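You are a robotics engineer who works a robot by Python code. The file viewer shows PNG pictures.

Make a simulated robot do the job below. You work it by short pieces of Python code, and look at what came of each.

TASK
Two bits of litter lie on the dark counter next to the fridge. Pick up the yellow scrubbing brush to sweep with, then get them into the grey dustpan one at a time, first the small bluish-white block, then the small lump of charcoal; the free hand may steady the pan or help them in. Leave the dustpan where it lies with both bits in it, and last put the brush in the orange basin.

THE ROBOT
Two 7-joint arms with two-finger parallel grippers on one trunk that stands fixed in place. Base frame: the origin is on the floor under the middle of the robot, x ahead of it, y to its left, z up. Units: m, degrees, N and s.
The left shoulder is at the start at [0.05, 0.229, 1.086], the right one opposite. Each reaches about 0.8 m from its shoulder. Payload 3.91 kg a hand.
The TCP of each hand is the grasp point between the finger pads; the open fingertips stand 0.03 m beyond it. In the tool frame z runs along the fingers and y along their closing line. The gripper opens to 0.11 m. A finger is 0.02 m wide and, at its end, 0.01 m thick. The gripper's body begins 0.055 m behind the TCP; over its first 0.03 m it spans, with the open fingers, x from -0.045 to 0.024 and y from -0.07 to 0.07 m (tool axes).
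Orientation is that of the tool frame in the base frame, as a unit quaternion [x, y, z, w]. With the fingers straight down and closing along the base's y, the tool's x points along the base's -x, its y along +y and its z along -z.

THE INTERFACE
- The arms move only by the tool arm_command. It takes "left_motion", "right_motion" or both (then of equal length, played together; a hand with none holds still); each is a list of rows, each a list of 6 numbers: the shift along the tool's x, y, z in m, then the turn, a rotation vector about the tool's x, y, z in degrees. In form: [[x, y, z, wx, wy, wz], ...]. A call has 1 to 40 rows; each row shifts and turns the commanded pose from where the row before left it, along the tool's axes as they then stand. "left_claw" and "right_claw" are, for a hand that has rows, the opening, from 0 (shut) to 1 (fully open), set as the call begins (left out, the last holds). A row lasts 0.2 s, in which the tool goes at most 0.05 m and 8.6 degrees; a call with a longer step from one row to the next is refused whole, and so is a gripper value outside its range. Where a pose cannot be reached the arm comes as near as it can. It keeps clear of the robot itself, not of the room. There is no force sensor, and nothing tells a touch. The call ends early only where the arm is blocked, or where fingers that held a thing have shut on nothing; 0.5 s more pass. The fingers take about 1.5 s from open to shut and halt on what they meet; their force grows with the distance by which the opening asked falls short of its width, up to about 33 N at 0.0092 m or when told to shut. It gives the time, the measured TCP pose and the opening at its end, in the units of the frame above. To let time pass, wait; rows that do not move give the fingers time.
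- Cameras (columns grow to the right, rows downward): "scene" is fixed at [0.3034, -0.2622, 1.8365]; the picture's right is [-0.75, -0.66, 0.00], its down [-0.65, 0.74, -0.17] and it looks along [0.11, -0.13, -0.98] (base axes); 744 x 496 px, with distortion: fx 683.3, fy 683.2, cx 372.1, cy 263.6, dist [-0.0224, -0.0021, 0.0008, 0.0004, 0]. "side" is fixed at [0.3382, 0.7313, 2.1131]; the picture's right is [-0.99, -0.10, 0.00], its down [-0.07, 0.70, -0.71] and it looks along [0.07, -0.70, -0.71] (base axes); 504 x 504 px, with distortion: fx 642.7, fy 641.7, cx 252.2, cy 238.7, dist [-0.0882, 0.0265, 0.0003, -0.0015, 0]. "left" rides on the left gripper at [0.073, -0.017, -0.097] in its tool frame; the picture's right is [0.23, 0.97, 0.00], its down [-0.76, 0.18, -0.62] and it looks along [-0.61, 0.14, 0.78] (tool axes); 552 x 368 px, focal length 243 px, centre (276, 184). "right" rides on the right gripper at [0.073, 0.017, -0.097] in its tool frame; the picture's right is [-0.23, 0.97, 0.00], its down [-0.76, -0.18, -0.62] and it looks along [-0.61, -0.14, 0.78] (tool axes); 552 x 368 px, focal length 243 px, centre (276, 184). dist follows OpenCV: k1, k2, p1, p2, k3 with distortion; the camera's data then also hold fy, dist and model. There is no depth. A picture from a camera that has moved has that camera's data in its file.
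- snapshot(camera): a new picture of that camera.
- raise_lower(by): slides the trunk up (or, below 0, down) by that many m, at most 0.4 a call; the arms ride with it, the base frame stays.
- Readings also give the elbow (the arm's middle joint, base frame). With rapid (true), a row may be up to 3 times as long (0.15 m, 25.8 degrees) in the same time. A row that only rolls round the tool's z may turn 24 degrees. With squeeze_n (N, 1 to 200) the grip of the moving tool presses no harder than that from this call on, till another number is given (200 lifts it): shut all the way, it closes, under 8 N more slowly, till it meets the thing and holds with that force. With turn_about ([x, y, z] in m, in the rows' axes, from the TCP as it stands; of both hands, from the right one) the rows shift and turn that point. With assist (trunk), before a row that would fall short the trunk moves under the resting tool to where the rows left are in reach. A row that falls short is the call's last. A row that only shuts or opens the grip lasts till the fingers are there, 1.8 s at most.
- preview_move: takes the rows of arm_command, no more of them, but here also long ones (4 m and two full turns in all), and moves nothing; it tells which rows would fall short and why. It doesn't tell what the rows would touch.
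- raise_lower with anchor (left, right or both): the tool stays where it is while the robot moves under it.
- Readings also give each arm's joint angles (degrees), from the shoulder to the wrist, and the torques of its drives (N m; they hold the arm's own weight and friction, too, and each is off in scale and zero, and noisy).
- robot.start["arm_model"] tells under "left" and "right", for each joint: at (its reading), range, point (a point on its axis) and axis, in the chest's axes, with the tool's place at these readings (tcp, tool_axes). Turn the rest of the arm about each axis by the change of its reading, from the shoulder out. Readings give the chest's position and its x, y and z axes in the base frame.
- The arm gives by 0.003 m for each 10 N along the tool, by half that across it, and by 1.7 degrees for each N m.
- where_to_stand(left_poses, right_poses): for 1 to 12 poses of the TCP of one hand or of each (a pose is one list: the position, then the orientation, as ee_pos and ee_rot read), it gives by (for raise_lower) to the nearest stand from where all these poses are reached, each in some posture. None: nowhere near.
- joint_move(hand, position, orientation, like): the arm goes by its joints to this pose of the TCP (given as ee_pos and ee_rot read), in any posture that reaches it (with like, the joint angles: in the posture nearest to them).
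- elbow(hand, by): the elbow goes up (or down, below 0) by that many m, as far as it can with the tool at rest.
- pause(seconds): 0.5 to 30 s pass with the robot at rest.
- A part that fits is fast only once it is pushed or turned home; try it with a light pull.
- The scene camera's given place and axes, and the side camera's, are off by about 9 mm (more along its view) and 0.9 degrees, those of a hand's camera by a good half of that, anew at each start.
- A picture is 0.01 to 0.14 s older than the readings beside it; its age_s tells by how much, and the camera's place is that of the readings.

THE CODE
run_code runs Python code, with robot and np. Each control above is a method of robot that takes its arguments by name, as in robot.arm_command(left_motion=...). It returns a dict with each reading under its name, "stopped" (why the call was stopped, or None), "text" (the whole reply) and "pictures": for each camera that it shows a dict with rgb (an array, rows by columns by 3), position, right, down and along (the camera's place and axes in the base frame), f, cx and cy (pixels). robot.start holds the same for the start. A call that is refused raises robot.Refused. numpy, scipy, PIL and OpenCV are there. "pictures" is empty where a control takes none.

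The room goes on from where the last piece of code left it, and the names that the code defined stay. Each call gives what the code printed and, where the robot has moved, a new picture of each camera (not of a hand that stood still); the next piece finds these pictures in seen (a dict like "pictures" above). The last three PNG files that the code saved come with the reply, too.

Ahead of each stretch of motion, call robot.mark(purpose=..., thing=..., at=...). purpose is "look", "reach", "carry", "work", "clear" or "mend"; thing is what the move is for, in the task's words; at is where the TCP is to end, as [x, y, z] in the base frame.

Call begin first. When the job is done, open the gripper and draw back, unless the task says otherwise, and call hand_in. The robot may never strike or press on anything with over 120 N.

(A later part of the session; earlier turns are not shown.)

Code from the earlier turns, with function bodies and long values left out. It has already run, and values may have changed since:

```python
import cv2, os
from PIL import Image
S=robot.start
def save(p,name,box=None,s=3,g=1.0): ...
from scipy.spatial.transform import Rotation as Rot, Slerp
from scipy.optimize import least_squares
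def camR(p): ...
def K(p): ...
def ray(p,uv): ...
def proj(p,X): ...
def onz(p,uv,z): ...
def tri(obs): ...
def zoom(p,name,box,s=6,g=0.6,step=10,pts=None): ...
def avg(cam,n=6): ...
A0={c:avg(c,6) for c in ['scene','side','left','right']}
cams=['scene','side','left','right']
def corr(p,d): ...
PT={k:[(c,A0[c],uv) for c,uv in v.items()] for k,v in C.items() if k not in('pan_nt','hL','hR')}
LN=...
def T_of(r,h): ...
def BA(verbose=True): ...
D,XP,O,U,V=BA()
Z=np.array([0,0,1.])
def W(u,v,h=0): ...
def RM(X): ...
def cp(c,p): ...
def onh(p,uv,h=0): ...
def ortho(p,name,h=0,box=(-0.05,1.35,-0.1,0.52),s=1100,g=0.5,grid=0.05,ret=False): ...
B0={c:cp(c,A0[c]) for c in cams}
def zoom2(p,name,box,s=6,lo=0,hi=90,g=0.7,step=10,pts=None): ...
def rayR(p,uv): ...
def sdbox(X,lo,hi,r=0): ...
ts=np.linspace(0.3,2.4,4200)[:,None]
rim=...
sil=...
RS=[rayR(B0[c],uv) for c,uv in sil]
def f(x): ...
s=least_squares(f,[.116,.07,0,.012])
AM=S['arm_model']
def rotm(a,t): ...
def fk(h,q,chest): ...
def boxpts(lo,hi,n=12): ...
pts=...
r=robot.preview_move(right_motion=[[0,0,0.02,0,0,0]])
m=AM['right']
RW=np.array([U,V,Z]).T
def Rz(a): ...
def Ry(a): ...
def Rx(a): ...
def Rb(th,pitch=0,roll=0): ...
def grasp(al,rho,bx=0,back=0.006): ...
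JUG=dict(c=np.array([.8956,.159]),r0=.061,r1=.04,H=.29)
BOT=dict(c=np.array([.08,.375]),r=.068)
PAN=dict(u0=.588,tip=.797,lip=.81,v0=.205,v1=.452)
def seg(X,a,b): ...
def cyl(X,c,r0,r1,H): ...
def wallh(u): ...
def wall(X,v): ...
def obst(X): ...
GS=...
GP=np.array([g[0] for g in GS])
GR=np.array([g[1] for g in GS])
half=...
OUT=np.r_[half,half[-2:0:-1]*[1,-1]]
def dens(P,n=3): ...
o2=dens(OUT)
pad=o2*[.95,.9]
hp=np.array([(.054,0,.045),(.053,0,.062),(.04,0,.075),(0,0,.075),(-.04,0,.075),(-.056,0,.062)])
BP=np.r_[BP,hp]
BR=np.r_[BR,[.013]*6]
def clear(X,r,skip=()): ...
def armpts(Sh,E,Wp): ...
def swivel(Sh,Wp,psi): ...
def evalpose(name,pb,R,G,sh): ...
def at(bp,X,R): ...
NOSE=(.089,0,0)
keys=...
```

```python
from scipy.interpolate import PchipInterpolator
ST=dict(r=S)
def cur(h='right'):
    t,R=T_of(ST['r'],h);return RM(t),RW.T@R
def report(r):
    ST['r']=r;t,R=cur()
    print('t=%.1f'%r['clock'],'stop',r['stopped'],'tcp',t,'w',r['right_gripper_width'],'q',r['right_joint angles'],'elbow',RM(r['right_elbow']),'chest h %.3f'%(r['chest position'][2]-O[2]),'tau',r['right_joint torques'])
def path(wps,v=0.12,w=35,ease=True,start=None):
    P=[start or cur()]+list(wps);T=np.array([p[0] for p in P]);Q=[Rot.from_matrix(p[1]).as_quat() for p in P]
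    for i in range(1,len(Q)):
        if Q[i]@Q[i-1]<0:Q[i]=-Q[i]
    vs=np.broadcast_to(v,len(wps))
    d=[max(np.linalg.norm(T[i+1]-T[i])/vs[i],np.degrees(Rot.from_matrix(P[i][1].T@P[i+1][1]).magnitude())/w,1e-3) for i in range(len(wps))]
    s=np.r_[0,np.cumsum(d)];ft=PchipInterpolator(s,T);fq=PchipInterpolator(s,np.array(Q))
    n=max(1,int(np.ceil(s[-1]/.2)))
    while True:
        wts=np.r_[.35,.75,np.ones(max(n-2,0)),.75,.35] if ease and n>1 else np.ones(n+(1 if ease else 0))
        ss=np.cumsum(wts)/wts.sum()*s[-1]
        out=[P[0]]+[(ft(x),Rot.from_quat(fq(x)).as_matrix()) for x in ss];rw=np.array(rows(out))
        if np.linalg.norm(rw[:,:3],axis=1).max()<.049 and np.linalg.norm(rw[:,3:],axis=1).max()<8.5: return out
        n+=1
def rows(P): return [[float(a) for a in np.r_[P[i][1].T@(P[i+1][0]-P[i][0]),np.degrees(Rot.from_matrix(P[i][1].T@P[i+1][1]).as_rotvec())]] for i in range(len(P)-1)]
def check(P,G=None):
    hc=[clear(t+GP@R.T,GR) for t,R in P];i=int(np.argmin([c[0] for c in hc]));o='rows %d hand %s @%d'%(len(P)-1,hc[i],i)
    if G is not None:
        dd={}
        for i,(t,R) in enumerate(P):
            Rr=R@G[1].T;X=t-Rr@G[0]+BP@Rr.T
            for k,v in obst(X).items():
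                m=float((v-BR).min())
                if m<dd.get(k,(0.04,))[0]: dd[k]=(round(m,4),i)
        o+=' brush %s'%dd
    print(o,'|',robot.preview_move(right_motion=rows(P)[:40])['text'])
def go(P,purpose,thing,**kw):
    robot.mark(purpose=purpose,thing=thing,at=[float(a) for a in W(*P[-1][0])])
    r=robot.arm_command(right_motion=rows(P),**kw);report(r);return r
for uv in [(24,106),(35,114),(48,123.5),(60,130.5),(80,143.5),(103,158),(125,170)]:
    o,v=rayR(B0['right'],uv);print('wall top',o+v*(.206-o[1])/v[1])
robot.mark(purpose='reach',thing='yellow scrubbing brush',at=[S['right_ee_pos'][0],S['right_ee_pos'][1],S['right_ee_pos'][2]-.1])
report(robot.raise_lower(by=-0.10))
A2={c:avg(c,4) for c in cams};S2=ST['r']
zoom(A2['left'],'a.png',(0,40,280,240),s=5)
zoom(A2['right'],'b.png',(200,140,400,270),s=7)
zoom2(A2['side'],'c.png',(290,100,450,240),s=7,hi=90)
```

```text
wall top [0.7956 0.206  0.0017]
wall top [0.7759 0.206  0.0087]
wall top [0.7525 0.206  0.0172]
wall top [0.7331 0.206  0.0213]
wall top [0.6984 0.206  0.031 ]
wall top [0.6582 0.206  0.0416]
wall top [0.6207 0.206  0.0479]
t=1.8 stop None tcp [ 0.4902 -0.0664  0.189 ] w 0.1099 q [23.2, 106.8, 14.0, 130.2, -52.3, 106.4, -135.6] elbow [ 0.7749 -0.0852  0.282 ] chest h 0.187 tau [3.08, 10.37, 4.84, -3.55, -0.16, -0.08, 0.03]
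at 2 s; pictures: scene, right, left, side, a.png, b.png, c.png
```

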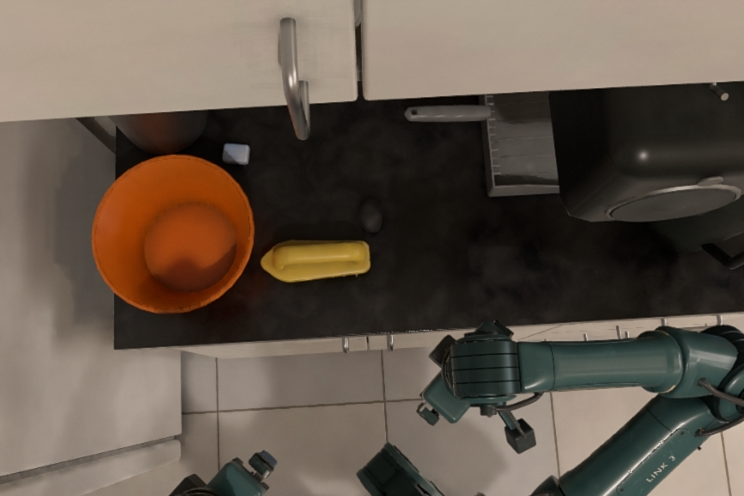

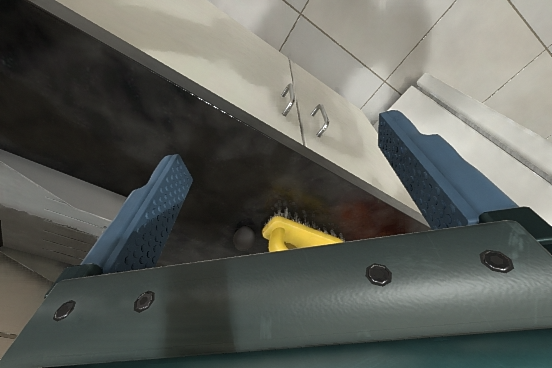

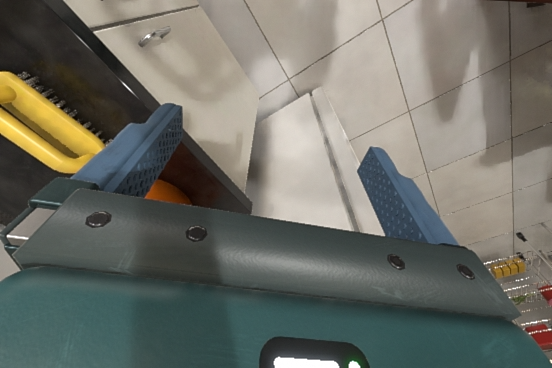

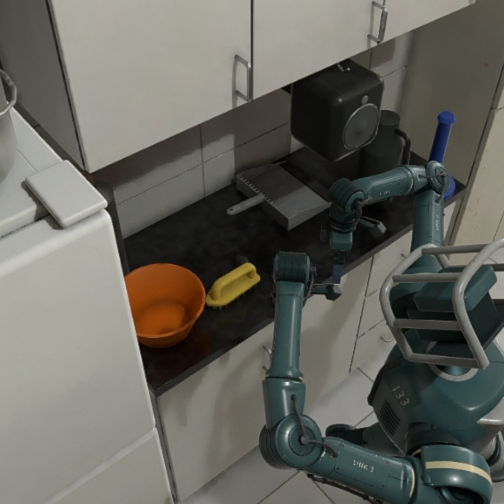

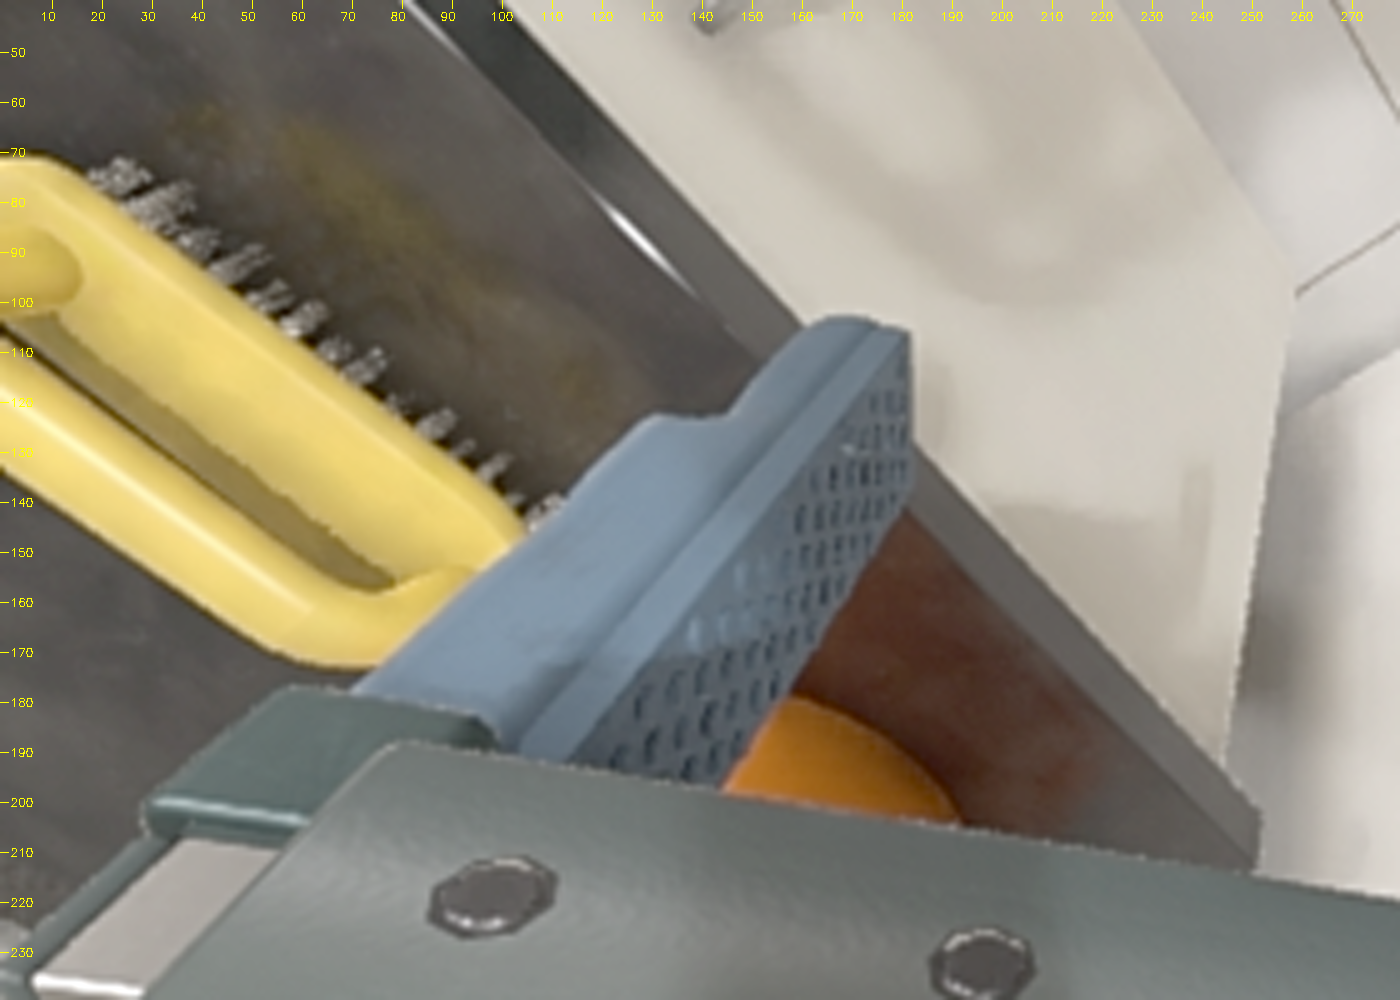

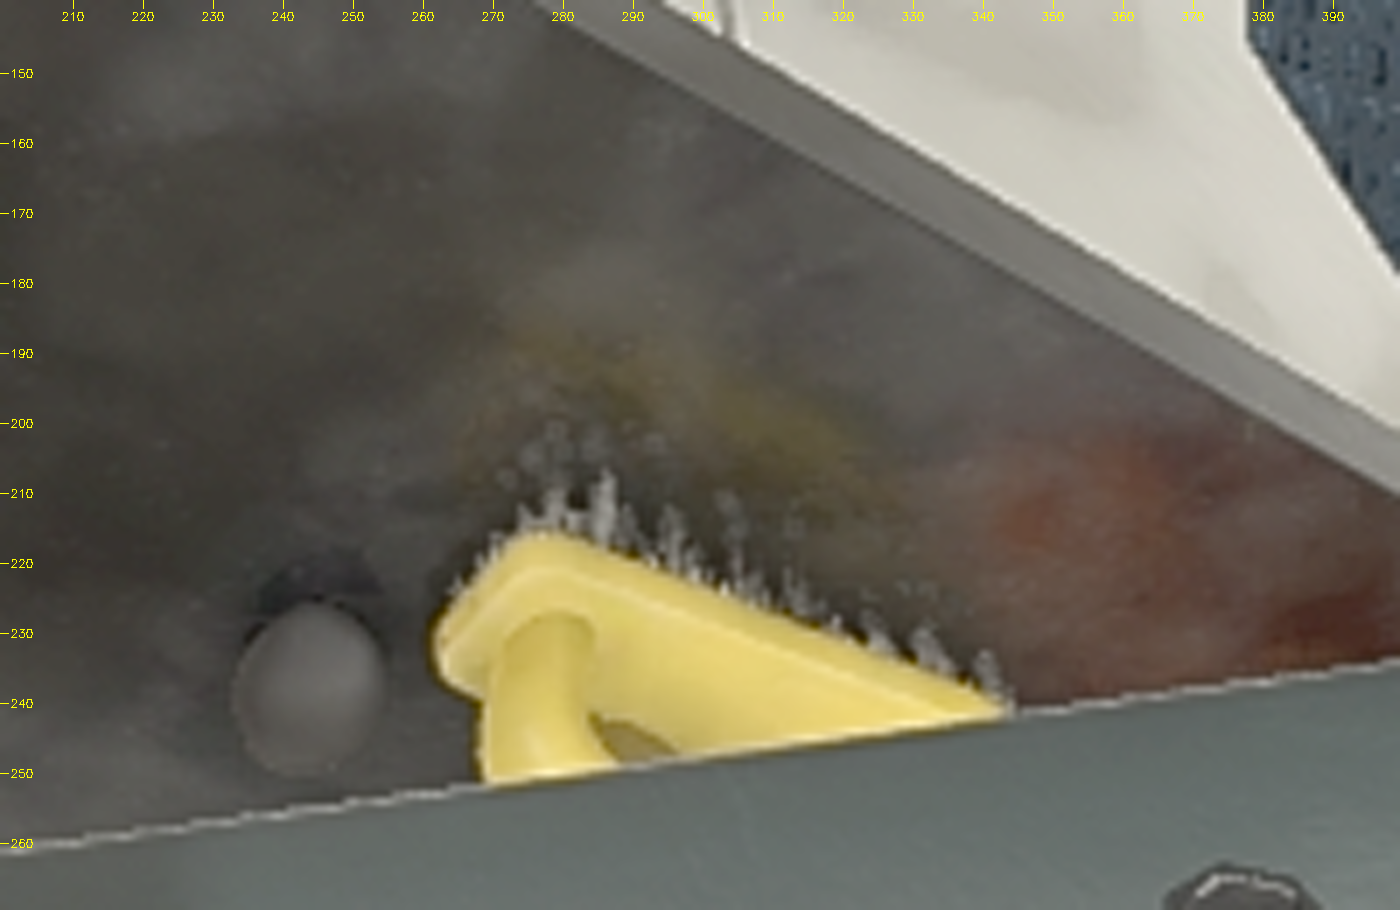

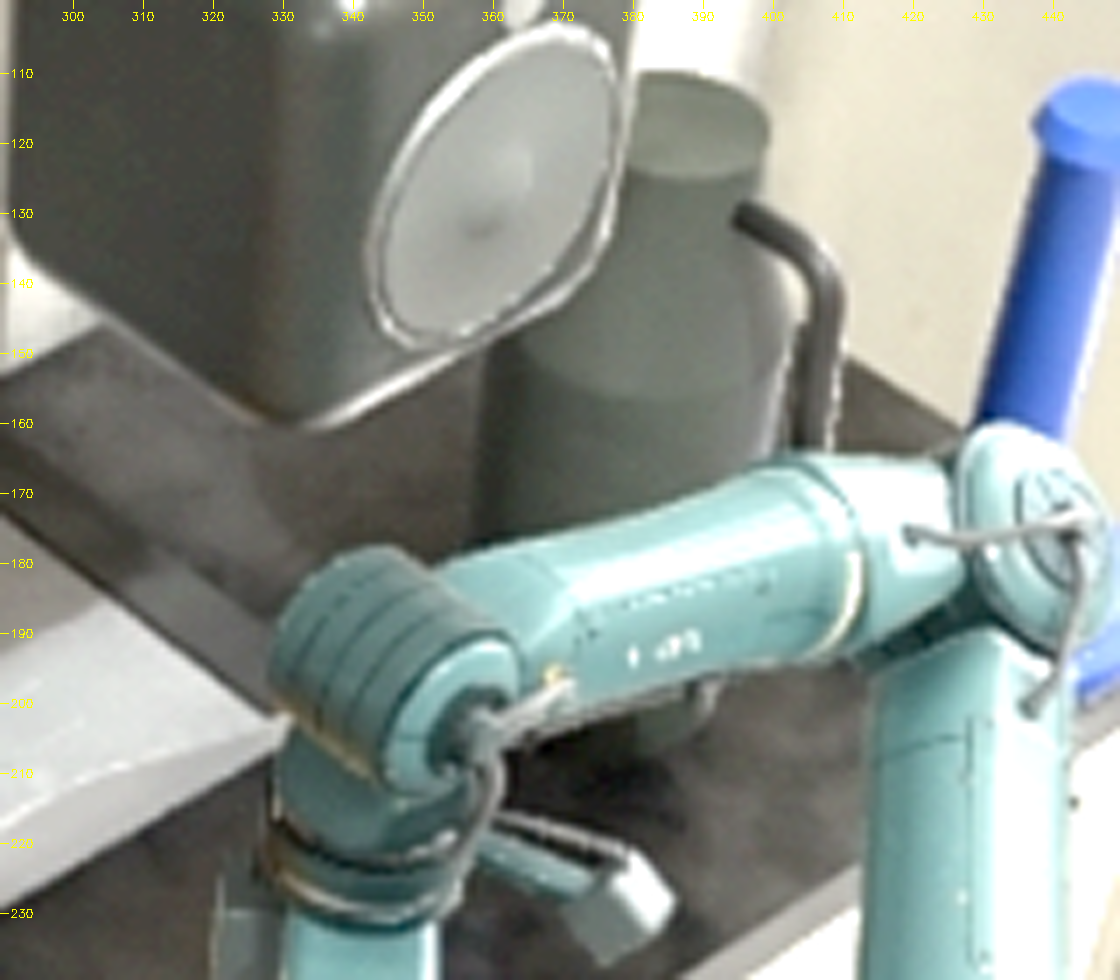

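```python
sil=[('side',(357,175)),('side',(358.7,153)),('side',(402.3,146)),('side',(400,163)),('side',(397,180)),('scene',(720,241)),('scene',(743,232)),('scene',(678,251)),('scene',(690,251.5))]
RS=[rayR(B0[c],uv) for c,uv in sil]
def cyl0(X,c,r,H):
    rr=np.linalg.norm(X[:,:2]-c,axis=1)-r;dz=np.abs(X[:,2]-H/2)-H/2;return np.where((rr>0)&(dz>0),np.hypot(rr,dz),np.maximum(rr,dz))
s=least_squares(lambda x:[cyl0(o+ts*v,x[:2],x[2],.22).min() for o,v in RS],[.8956,.159,.06]);print(s.x,s.fun)
def camat(t,R):
    p=dict(A0['right']);t0,R0=T_of(S,'right');Rb_=RW@R
    p['position']=W(*t)+Rb_@R0.T@(p['position']-t0);p['right'],p['down'],p['along']=(Rb_@R0.T@camR(p)).T;return cp('right',p)
G=grasp(47,25,-.01)
def tcp(pb,R): return pb+R@G[0],R@G[1]
tg,Rg=tcp(np.array([.32,.1156,0]),Rb(178.8))
pre=(tg-.06*Rg[:,2]+[0,0,.015],Rg)
PP=path([pre]);print(len(PP),pre[0])
for i in range(0,len(PP),2):
    c=camat(*PP[i]);print(i,proj(c,np.array([W(.797,.205),W(.835,.17),W(.86,.11),W(.195,.295)])).round().tolist())
check(PP)
```

```text
[0.8978 0.1577 0.0597] [-0.0025  0.0023 -0.0022  0.0012  0.0029 -0.0016 -0.0008  0.0012 -0.0004]
22 [0.3779 0.0954 0.1308]
0 [[-39.0, 132.0], [-86.0, 92.0], [-136.0, 26.0], [302.0, 290.0]]
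2 [[-43.0, 161.0], [-93.0, 126.0], [-150.0, 64.0], [317.0, 287.0]]
4 [[-41.0, 221.0], [-97.0, 196.0], [-166.0, 146.0], [346.0, 277.0]]
6 [[-26.0, 287.0], [-86.0, 274.0], [-164.0, 239.0], [375.0, 260.0]]
8 [[4.0, 356.0], [-58.0, 356.0], [-141.0, 339.0], [400.0, 235.0]]
10 [[49.0, 423.0], [-11.0, 438.0], [-97.0, 439.0], [419.0, 202.0]]
12 [[108.0, 485.0], [52.0, 513.0], [-33.0, 535.0], [428.0, 164.0]]
14 [[178.0, 539.0], [128.0, 582.0], [47.0, 623.0], [426.0, 127.0]]
16 [[257.0, 585.0], [214.0, 642.0], [139.0, 705.0], [413.0, 94.0]]
18 [[343.0, 625.0], [310.0, 698.0], [242.0, 783.0], [393.0, 69.0]]
20 [[423.0, 658.0], [401.0, 745.0], [343.0, 852.0], [372.0, 54.0]]
rows 21 hand (np.float64(0.0436), 'speaker') @13 | every row is in reach
at 2 s; pictures: scene, side
```

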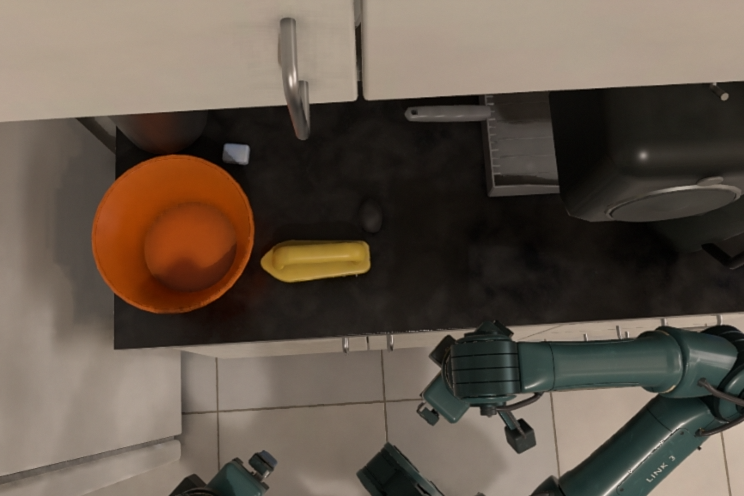

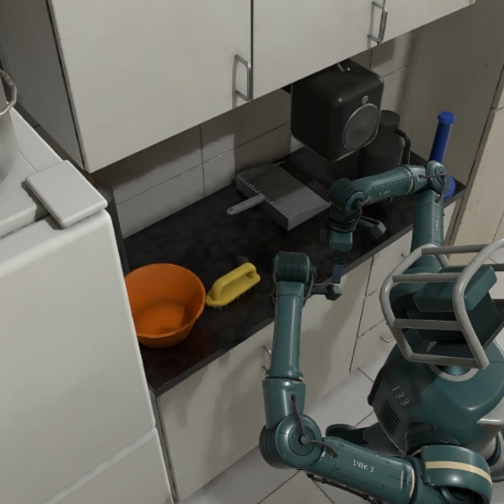

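```python
JUG.update(c=np.array([.898,.158]),r0=.062,r1=.056)
r=go(PP,'reach','yellow scrubbing brush',right_claw=0.5)
print(pre[0],np.degrees(Rot.from_matrix(cur()[1].T@Rg).as_rotvec()))
A3={c:avg(c,4) for c in ['scene','side','right']};S3=ST['r']
zoom(A3['right'],'a.png',(0,0,552,368),s=2.7,g=.6,step=20,pts=None)
zoom2(A3['side'],'b.png',(290,100,450,240),s=7,hi=90)
```

```text
t=6.5 stop None tcp [0.3776 0.0946 0.1289] w 0.0548 q [24.9, 113.5, -26.4, 123.2, -70.0, 27.1, -35.0] elbow [ 0.7789 -0.1007  0.3004] chest h 0.187 tau [3.61, 12.39, 7.22, -2.45, 0.11, -1.15, -0.01]
[0.3779 0.0954 0.1308] [-0.0677  0.1228  0.2704]
at 7 s; pictures: scene, right, side, a.png, b.png
```

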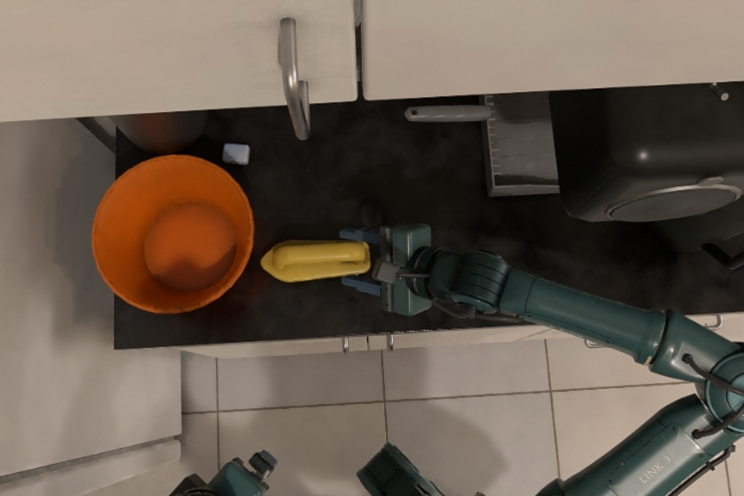

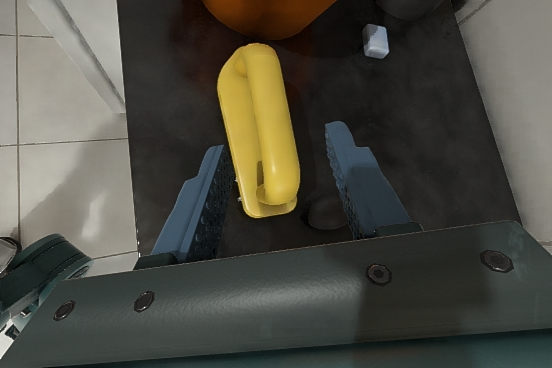

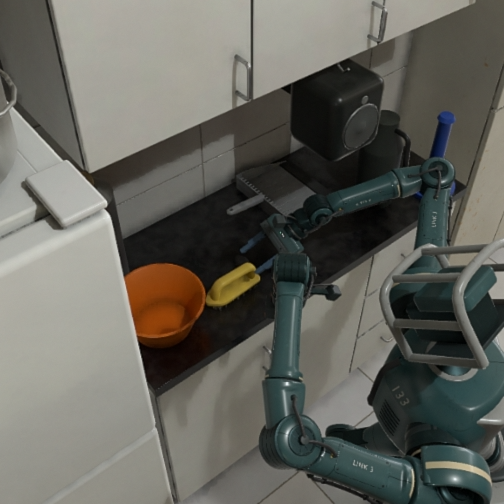

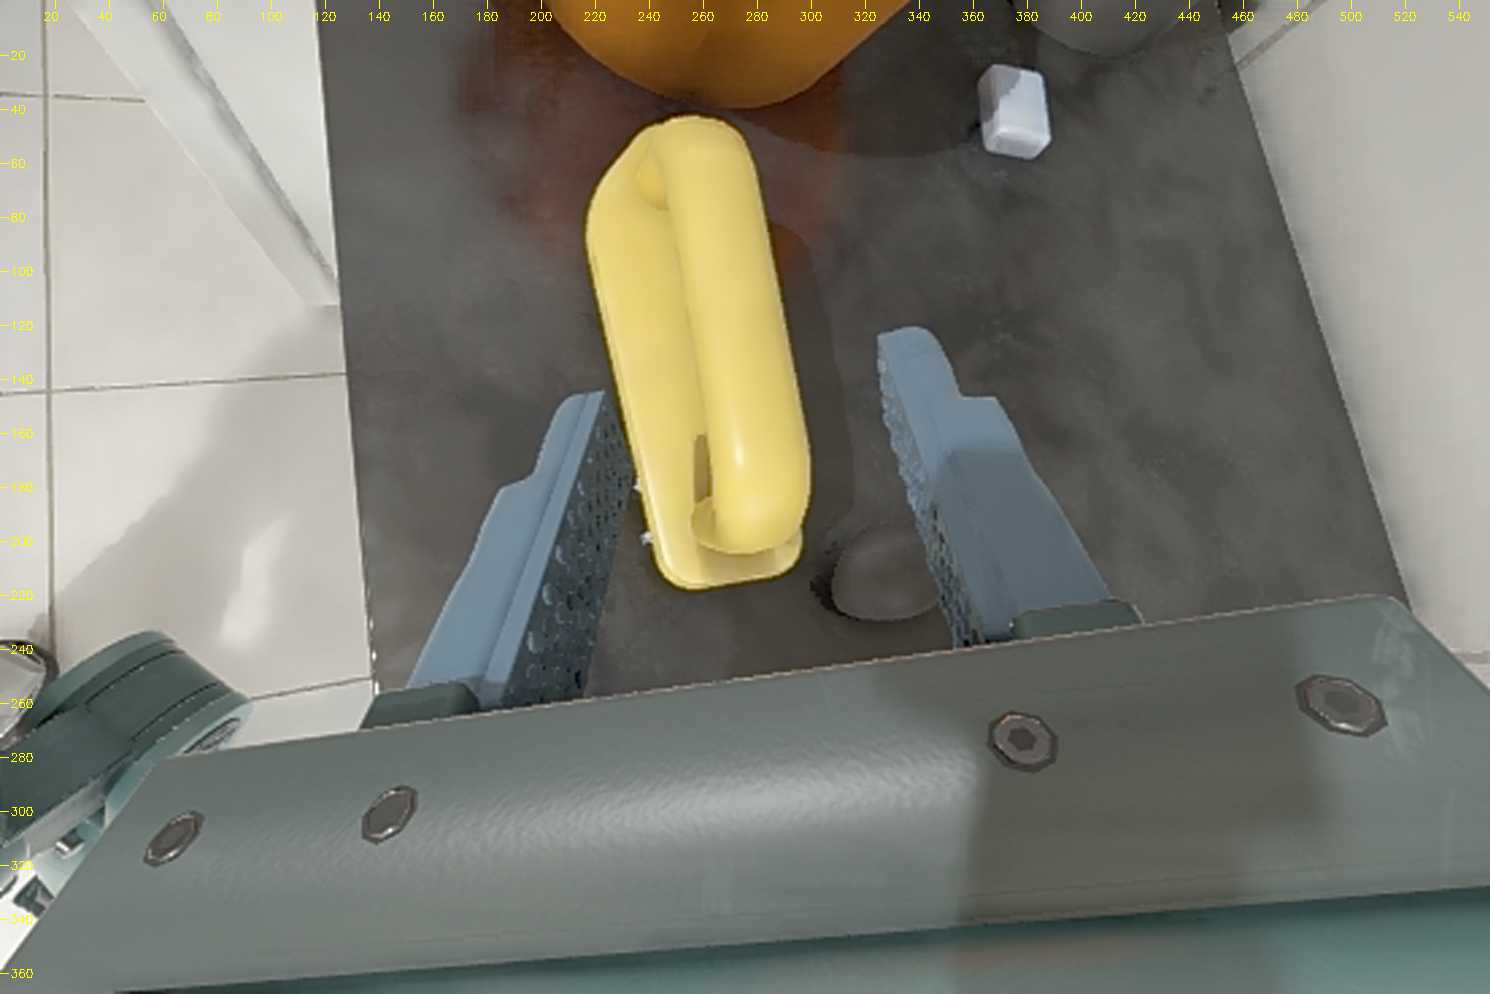

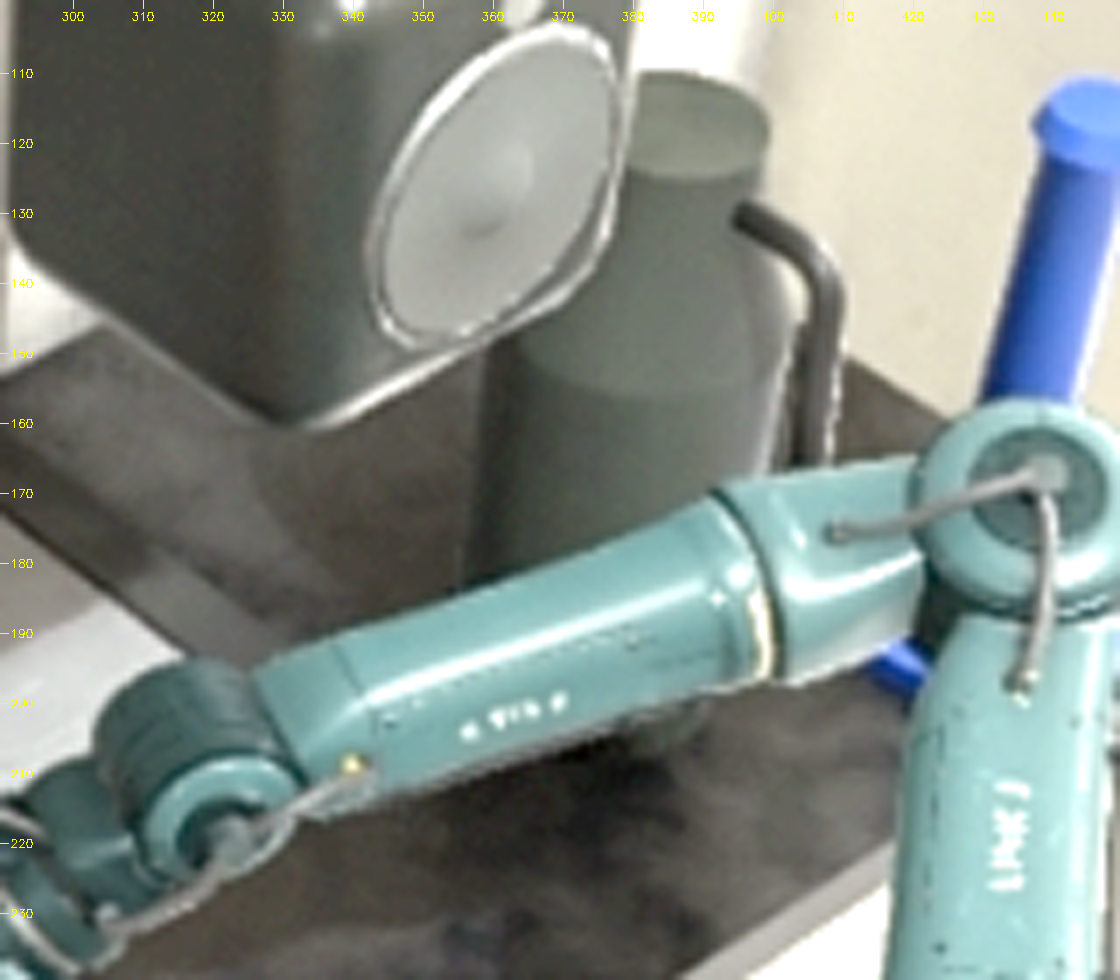

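```python
LN['front']+=[('right',A3['right'],uv) for uv in [(117.5,2),(127.5,138),(137.5,243)]]+[('right',A2['right'],(215,108)),('left',A2['left'],(125,85))]
LN['back']+=[('right',A3['right'],uv) for uv in [(450,2),(485,113),(521,225)]]
PT['coal']+=[('right',A2['right'],(243.5,238)),('right',A3['right'],(331,211))]
PT['corner']+=[('left',A2['left'],(251,215))]
def shifted(p,r,y):
    t,R=T_of(r,'right');q=dict(p);q['position']=p['position']-y*R[:,1];return q
# finger corners: known y, unknown x,z
PT['ft']=[('right',shifted(A0['right'],S,y),uv) for y,uv in [(-.055,(178,153.5)),(.055,(379,113)),(-.0274,(223,144.2)),(.0274,(324.5,124))]]
D,XP,O2,U2,V2=BA()
t,R=T_of(S,'right');print('finger corner in tool',R.T@(XP['ft']-t))
zoom(A3['right'],'a.png',(340,0,460,80),s=11,g=.7,step=5)
zoom(A3['scene'],'b.png',(200,130,270,180),s=16,g=.8,step=5)
```

```text
params [ 0.8041 -2.3546  0.4717  0.1298  1.3639] -134.90924162154894 sd [0.0041 0.0039 0.0029 0.0031 0.005 ]
scene [-0.0089 -0.0012 -0.0036] [ 0.3118 -0.1481 -0.2427]
side [0.001  0.0013 0.0073] [-0.4267  0.0517 -0.196 ]
left [-0.0006  0.0049 -0.0041] [-0.3599  0.0085 -0.0425]
right [0.0008 0.0008 0.0032] [-0.2365  0.0057 -0.3411]
[('scene', np.float64(-1.8)), ('left', np.float64(1.8)), ('frontright', np.float64(-1.6))]
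corner [ 0.6416 -0.0371  0.8041] room [ 0.      0.     -0.0001]
hole [ 0.5377 -0.6037  0.8635] room [0.4746 0.3264 0.0593]
coal [ 0.4868 -0.4482  0.8181] room [0.4005 0.1806 0.0139]
pan_nb [ 0.3729 -0.597   0.8042] room [0.5862 0.205  0.    ]
pan_fartip [ 0.3981 -0.9156  0.8063] room [0.794  0.4477 0.0021]
pan_lipin [ 0.4178 -0.8814  0.8144] room [0.7559 0.4376 0.0102]
cab_split [ 0.4572 -0.4069  1.3639] room [0.3921 0.1304 0.5597]
hook [ 0.2536 -0.6134  1.331 ] room [0.6821 0.1321 0.5268]
brush_tip [ 0.5607 -0.2821  0.8338] room [0.2306 0.1156 0.0296]
knob [ 0.2093 -0.5833  1.2703] room [0.692  0.0795 0.4661]
pan_nt [ 0.3745 -0.6011  0.8475] room [0.588  0.209  0.0433]
f1 [0.5764 0.0625 0.0001] room [-0.0246 -0.1165 -0.8041]
f2 [ 0.2632 -0.2501 -0.    ] room [ 0.418  -0.1177 -0.8042]
ft [ 0.2341 -0.3347  1.0655] room [ 0.4984 -0.0785  0.2613]
finger corner in tool [0.0095 0.0018 0.0211]
at 7 s; pictures: a.png, b.png
```

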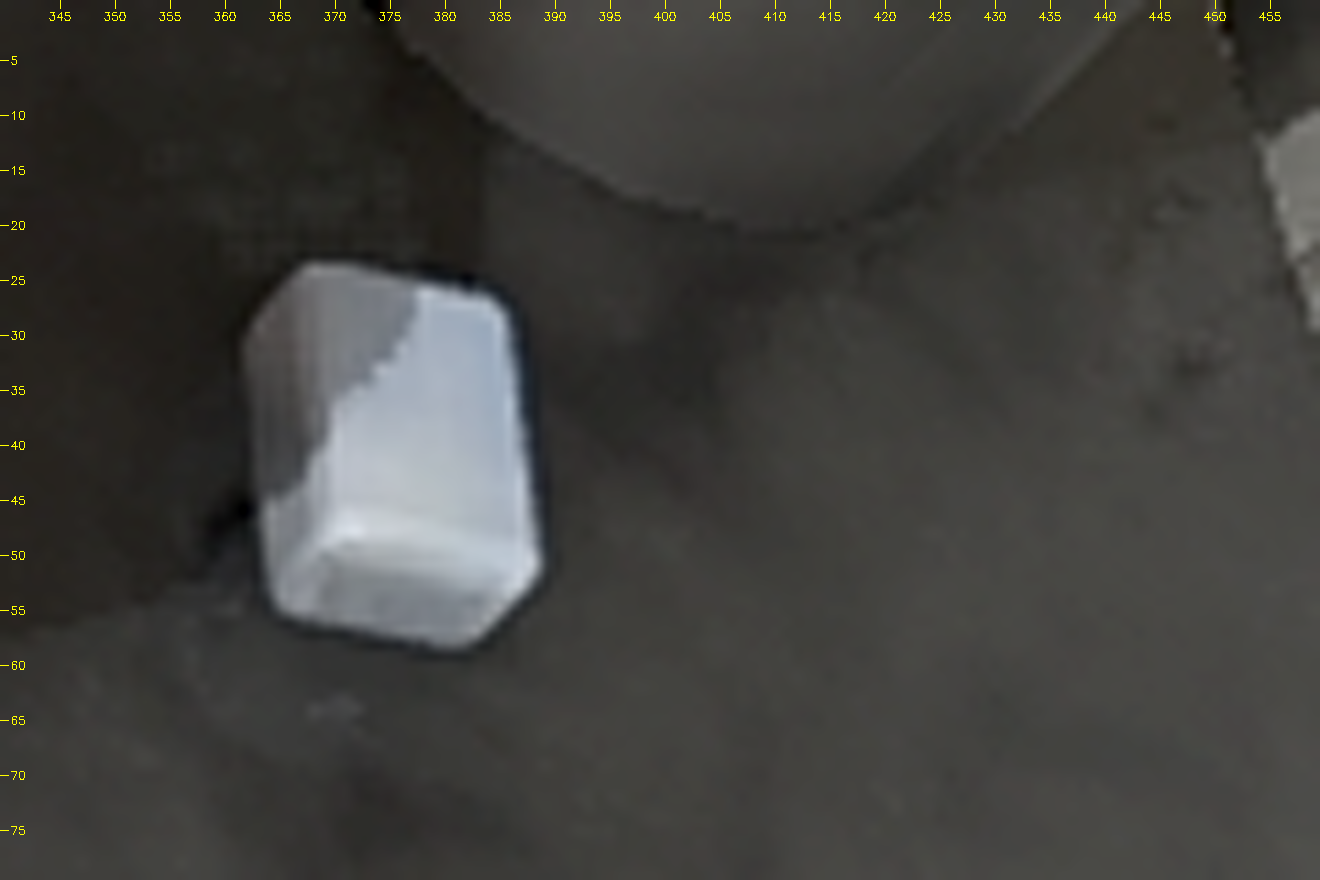

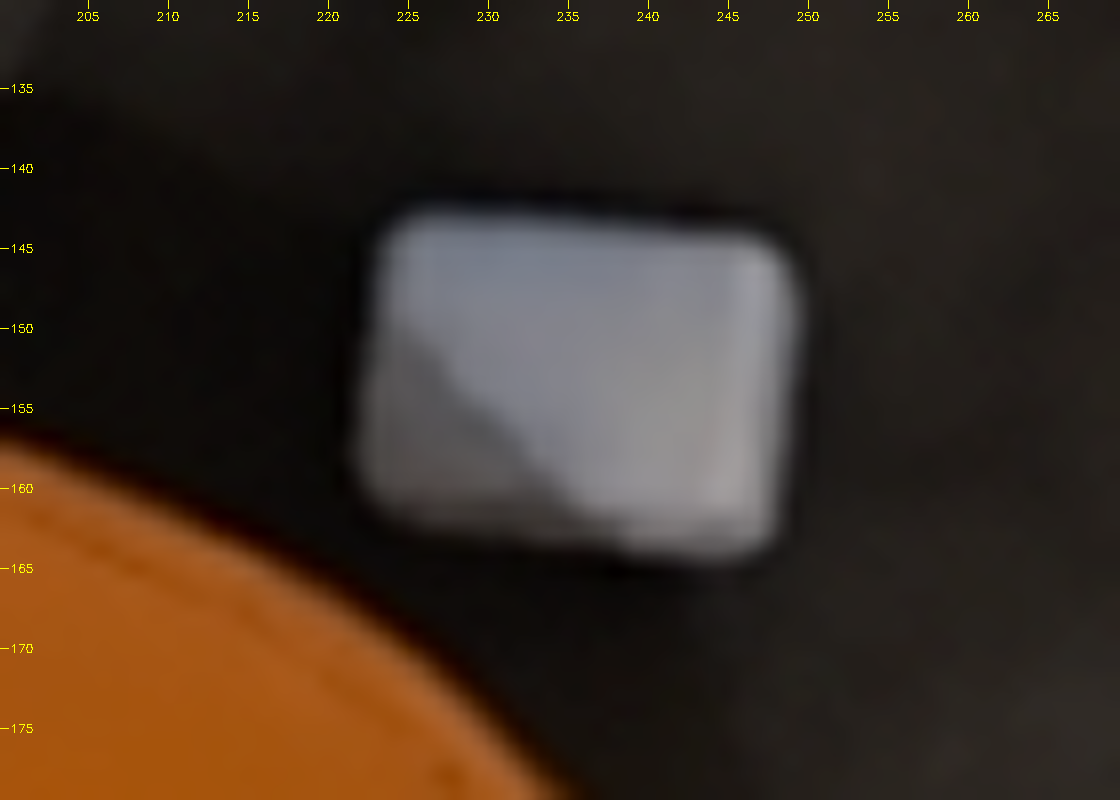

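```python
O,U,V=O2,U2,V2;RW=np.array([U,V,Z]).T
B0={c:cp(c,A0[c]) for c in cams};B2={c:cp(c,A2[c]) for c in A2};B3={c:cp(c,A3[c]) for c in A3}
sil=[(B0[c],uv) for c,uv in [('scene',(300,244.5)),('scene',(340,242.7)),('scene',(300,262.5)),('scene',(340,260.5)),('left',(60,105)),('left',(80,123)),('left',(70,92.5)),('left',(90,111.5)),('right',(290,218.5)),('right',(310,228)),('right',(300,207)),('right',(315,214.3)),('side',(230,271)),('side',(234,280.5))]]
sil+=[(B3['right'],uv) for uv in [(250.5,85),(261,150),(283.5,80),(297,150)]]+[(B2['left'],uv) for uv in [(1,134),(40,161),(1,108),(50,145)]]
RS=[rayR(p,uv) for p,uv in sil]
def f(x):
    d=np.array([1,x[2],0]);a=np.array([.32,x[0],x[1]]);return [abs((a-o)@np.cross(v,d))/np.linalg.norm(np.cross(v,d))-x[3] for o,v in RS]
s=least_squares(f,[.116,.07,0,.012]);print('bar',s.x,s.fun);BAR=s.x
sil=[(B3['scene'],uv) for uv in [(227,142.4),(245,143.9),(249.4,150),(248.2,161),(243,164.8),(227,162.7),(221.6,158),(222.8,147)]]+[(B3['right'],uv) for uv in [(370,23.3),(383,25.8),(386.5,30),(389,49),(385.5,55.3),(380,58.3),(367,55.8),(363.6,52),(361.7,33),(364.3,26.5)]]
RS=[rayR(p,uv) for p,uv in sil]
hs=np.linspace(-.01,.05,240)[:,None]
def rp(o,v): return o+v*(hs-o[2])/v[2]
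s=least_squares(lambda x:[sdbox((rp(o,v)-[x[0],x[1],0])@Rz(x[2]*100),[-x[3]/2,-x[4]/2,0],[x[3]/2,x[4]/2,x[5]],.003).min() for o,v in RS],[.195,.295,-.07,.037,.028,.02]);print('block',s.x,s.fun);BLK=s.x
sil=[(B0['scene'],uv) for uv in [(370,198.5),(382,217),(373,232.5),(360,215)]]+[(B2['right'],uv) for uv in [(245,225.5),(254.5,237),(243,250.5),(232.5,239)]]+[(B3['right'],uv) for uv in [(307.7,215),(327,229.3),(330,193.5)]]+[(B0['left'],uv) for uv in [(18.5,76),(31,90.5),(34,63.3)]]
RS=[rayR(p,uv) for p,uv in sil]
s=least_squares(lambda x:[(np.linalg.norm((rp(o,v)-[x[0],x[1],x[5]])@Rz(x[2]*100)/x[3:6],axis=1).min()-1)*.017 for o,v in RS],[.4,.18,0,.016,.027,.014]);print('coal',s.x,s.fun);COAL=s.x
b=np.array([onh(B0['scene'],uv) for uv in [(207,112),(203,130),(190,145),(165,153),(145,150)]]+[onh(B3['right'],uv) for uv in [(385,11),(396,17.5),(410,20.5),(420,18.5)]]);print(b[:,:2].T)
s=least_squares(lambda x:np.linalg.norm(b[:,:2]-x[:2],axis=1)-x[2],[.08,.375,.068]);print('bottle',s.x,s.fun)
print(cur()[0])
zoom(B3['right'],'a.png',(190,20,370,240),s=5,g=.7,pts=O+(np.array([.3195,BAR[0],0])+np.c_[o2,0*o2[:,0]+.03]@Rb(178.8).T)@RW.T)
```

```text
bar [ 0.1159  0.0727 -0.0125  0.0126] [-0.0002 -0.0002  0.0009  0.0007 -0.0014 -0.0001  0.0001 -0.0012  0.0004  0.001   0.0006  0.0005  0.0001  0.0008 -0.0001 -0.0004  0.0009  0.0016 -0.0011
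 -0.001  -0.0006 -0.0013]
block [ 0.1936  0.2962 -0.0876  0.0392  0.0297  0.0161] [-0.0003 -0.0002  0.0002  0.0007  0.0014  0.0003 -0.      0.0005 -0.0005  0.      0.0003  0.0003  0.0001 -0.0007 -0.0007 -0.0009 -0.001  -0.0003]
coal [0.4004 0.1811 0.114  0.0169 0.0276 0.0142] [-0.0001 -0.0001  0.     -0.0011  0.0007  0.0005  0.0011  0.0011 -0.0005 -0.0002  0.0005 -0.0013 -0.0006 -0.0001]
[[0.1473 0.1405 0.1194 0.0793 0.0473 0.1365 0.1456 0.1485 0.1434]
 [0.3715 0.3413 0.3172 0.3063 0.3133 0.3361 0.3528 0.3773 0.3979]]
bottle [0.0803 0.3733 0.0679] [-0.0008  0.0003  0.0005 -0.0009  0.0005 -0.0005  0.0006  0.0005 -0.0002]
[0.3805 0.0922 0.1237]
at 7 s; pictures: a.png
```

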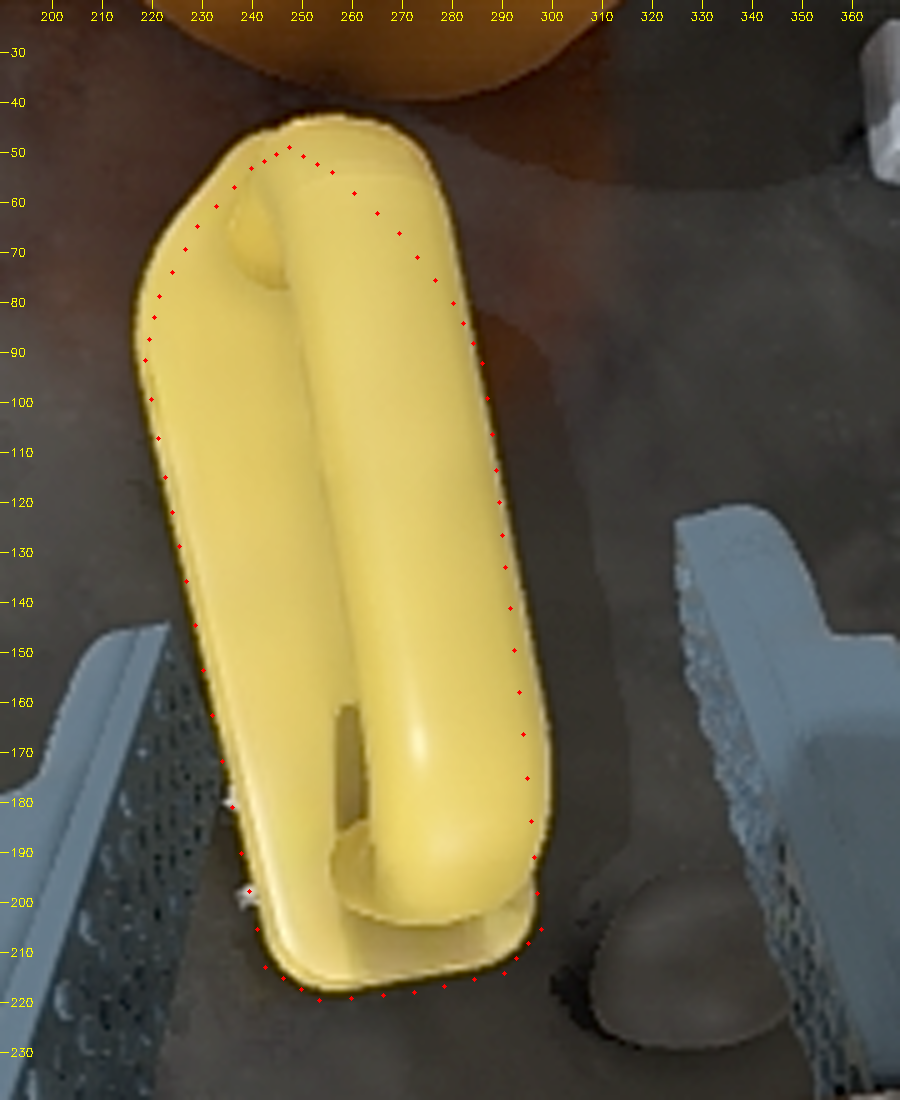

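```python
BOT.update(c=np.array([.0803,.3733]));PAN.update(u0=.586,tip=.795,lip=.808,v0=.204,v1=.45);JUG.update(c=np.array([.895,.157]))
G=grasp(47,25,-.01,back=.008);G=(G[0]-[0,0,.002],G[1])
pb0=np.array([.3185,.1159,0]);Rb0=Rb(179.0)
P=path([tcp(pb0,Rb0)],v=.08);check(P)
r=go(P,'reach','yellow scrubbing brush',right_claw=0.4)
print(cur()[0]-P[-1][0])
A4={c:avg(c,2) for c in ['scene','right']};S4=ST['r']
zoom(A4['right'],'a.png',(0,0,552,368),s=2.2,g=.7,step=20)
```

```text
rows 7 hand (np.float64(0.0464), 'counter') @7 | every row is in reach
t=8.3 stop None tcp [0.3341 0.1136 0.0794] w 0.0436 q [-6.6, 108.8, -2.7, 117.9, -86.6, 21.4, -21.2] elbow [ 0.7398 -0.0571  0.2766] chest h 0.183 tau [6.2, 13.04, 7.62, -1.85, -0.2, -1.27, 0.0]
[-0.0003  0.0003  0.0014]
at 8 s; pictures: scene, right, side, a.png
```

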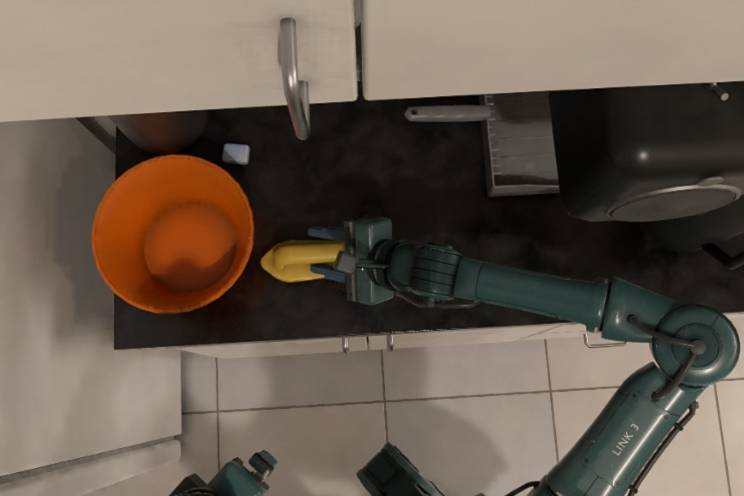

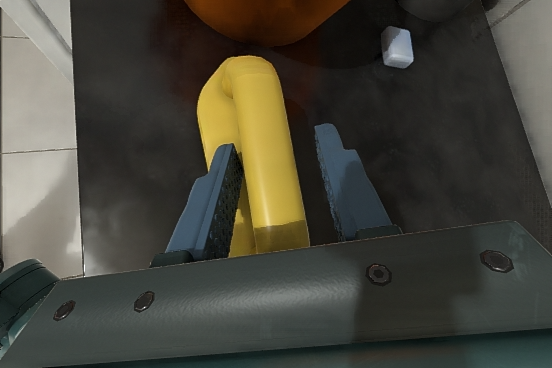

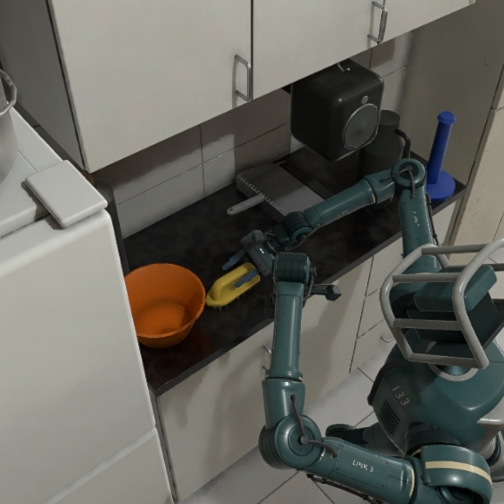

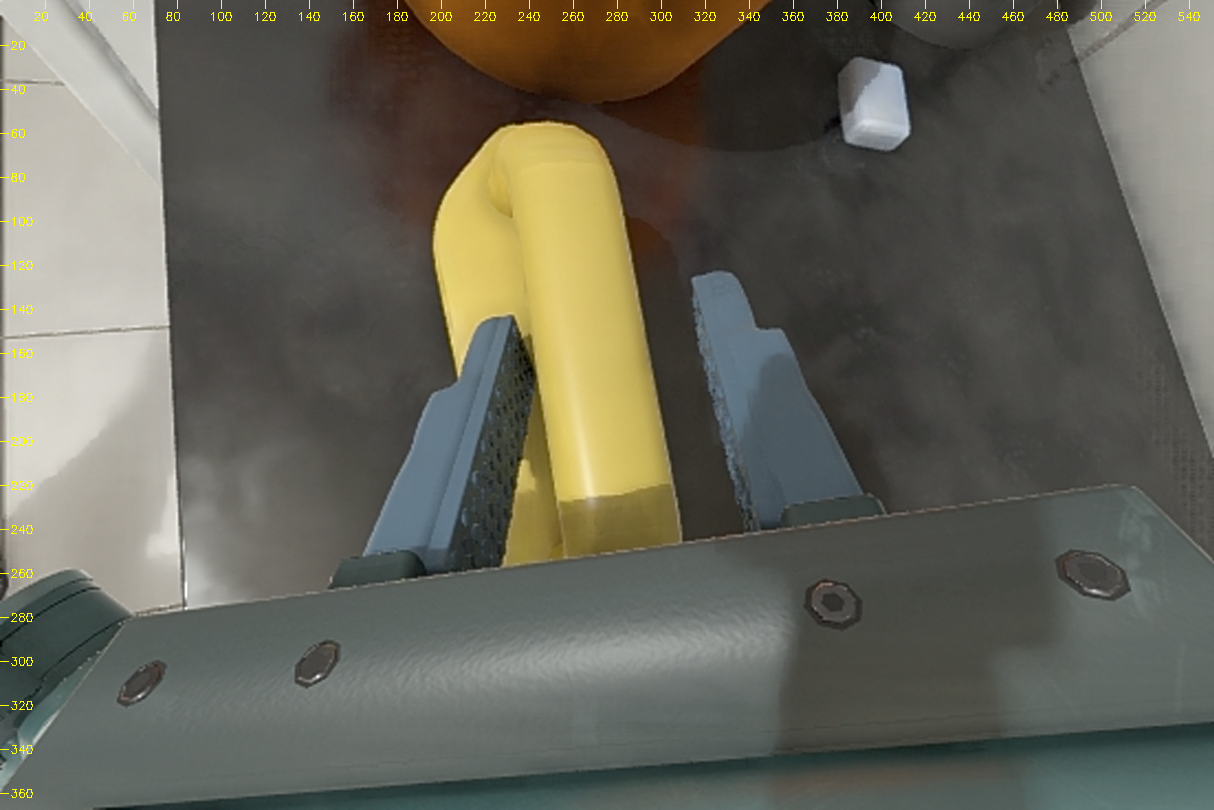

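```python
B4={c:cp(c,A4[c]) for c in A4}
t,R=cur()
RS=[rayR(B4['right'],uv) for uv in [(233,100),(245.5,170),(256,245),(283.5,100),(296,170),(309,240)]]
RT=[(R.T@(o-t),R.T@v) for o,v in RS]
d0=G[1].T@[1,0,0];n0=np.cross(d0,[0,1,0])
def f(x):
    d=d0+[0,x[2],0];a=np.array([0,x[0],0])+x[1]*n0;return [abs((a-o)@np.cross(v,d))/np.linalg.norm(np.cross(v,d))-.0133 for o,v in RT]
s=least_squares(f,[0,.005,0]);print(s.x,s.fun,n0)
X,e=tri([(shifted(B4['right'],S4,y),uv) for y,uv in [(-.0218,(232.5,143)),(.0218,(314,125))]]);print(R.T@(RM(X)-t),e)
for uv in [(70.5,5),(77,148),(84,272),(485,13),(550,203)]:print(onh(B4['right'],uv))
```

```text
[-0.0014  0.0067 -0.0183] [ 0.0004 -0.0005  0.      0.0002 -0.0001 -0.0002] [-0.7314  0.      0.682 ]
[0.0144 0.0028 0.0198] [array([-0.1, -0.5]), array([0.1, 0.6])]
[0.1635 0.0003 0.    ]
[ 0.2801 -0.0001  0.    ]
[0.3647 0.0004 0.    ]
[0.1266 0.4737 0.    ]
[0.3884 0.4711 0.    ]
at 8 s; pictures: none, as the robot has not moved
```

```python
robot.mark(purpose='reach',thing='yellow scrubbing brush',at=[float(a) for a in W(*(t-.003*R[:,1]))])
r=robot.arm_command(right_motion=[[0,-.003,0,0,0,0]]+[[0]*6]*3,right_claw=0);report(r)
A5={c:avg(c,3) for c in ['scene','right','left','side']};S5=ST['r'];B5={c:cp(c,A5[c]) for c in A5}
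def pair(a,b,box,s,name,g=.7):
    zoom(a,'t1.png',box,s,g);zoom(b,'t2.png',box,s,g)
    Image.fromarray(np.hstack([np.array(Image.open(n)) for n in('t1.png','t2.png')])).save(name);os.remove('t1.png');os.remove('t2.png')
pair(A4['right'],A5['right'],(170,30,380,270),3.5,'a.png')
pair(A4['scene'],A5['scene'],(250,215,370,305),6,'b.png')
pair(A2['left'],A5['left'],(0,50,140,190),5,'c.png')
```

```text
t=9.1 stop None tcp [0.333  0.1111 0.0768] w 0.0259 q [-6.4, 109.1, -3.3, 118.4, -87.8, 20.8, -19.8] elbow [ 0.7402 -0.0541  0.2804] chest h 0.183 tau [5.72, 14.05, 8.34, -2.06, 0.03, -1.35, -0.05]
at 9 s; pictures: scene, right, side, a.png, b.png, c.png
```

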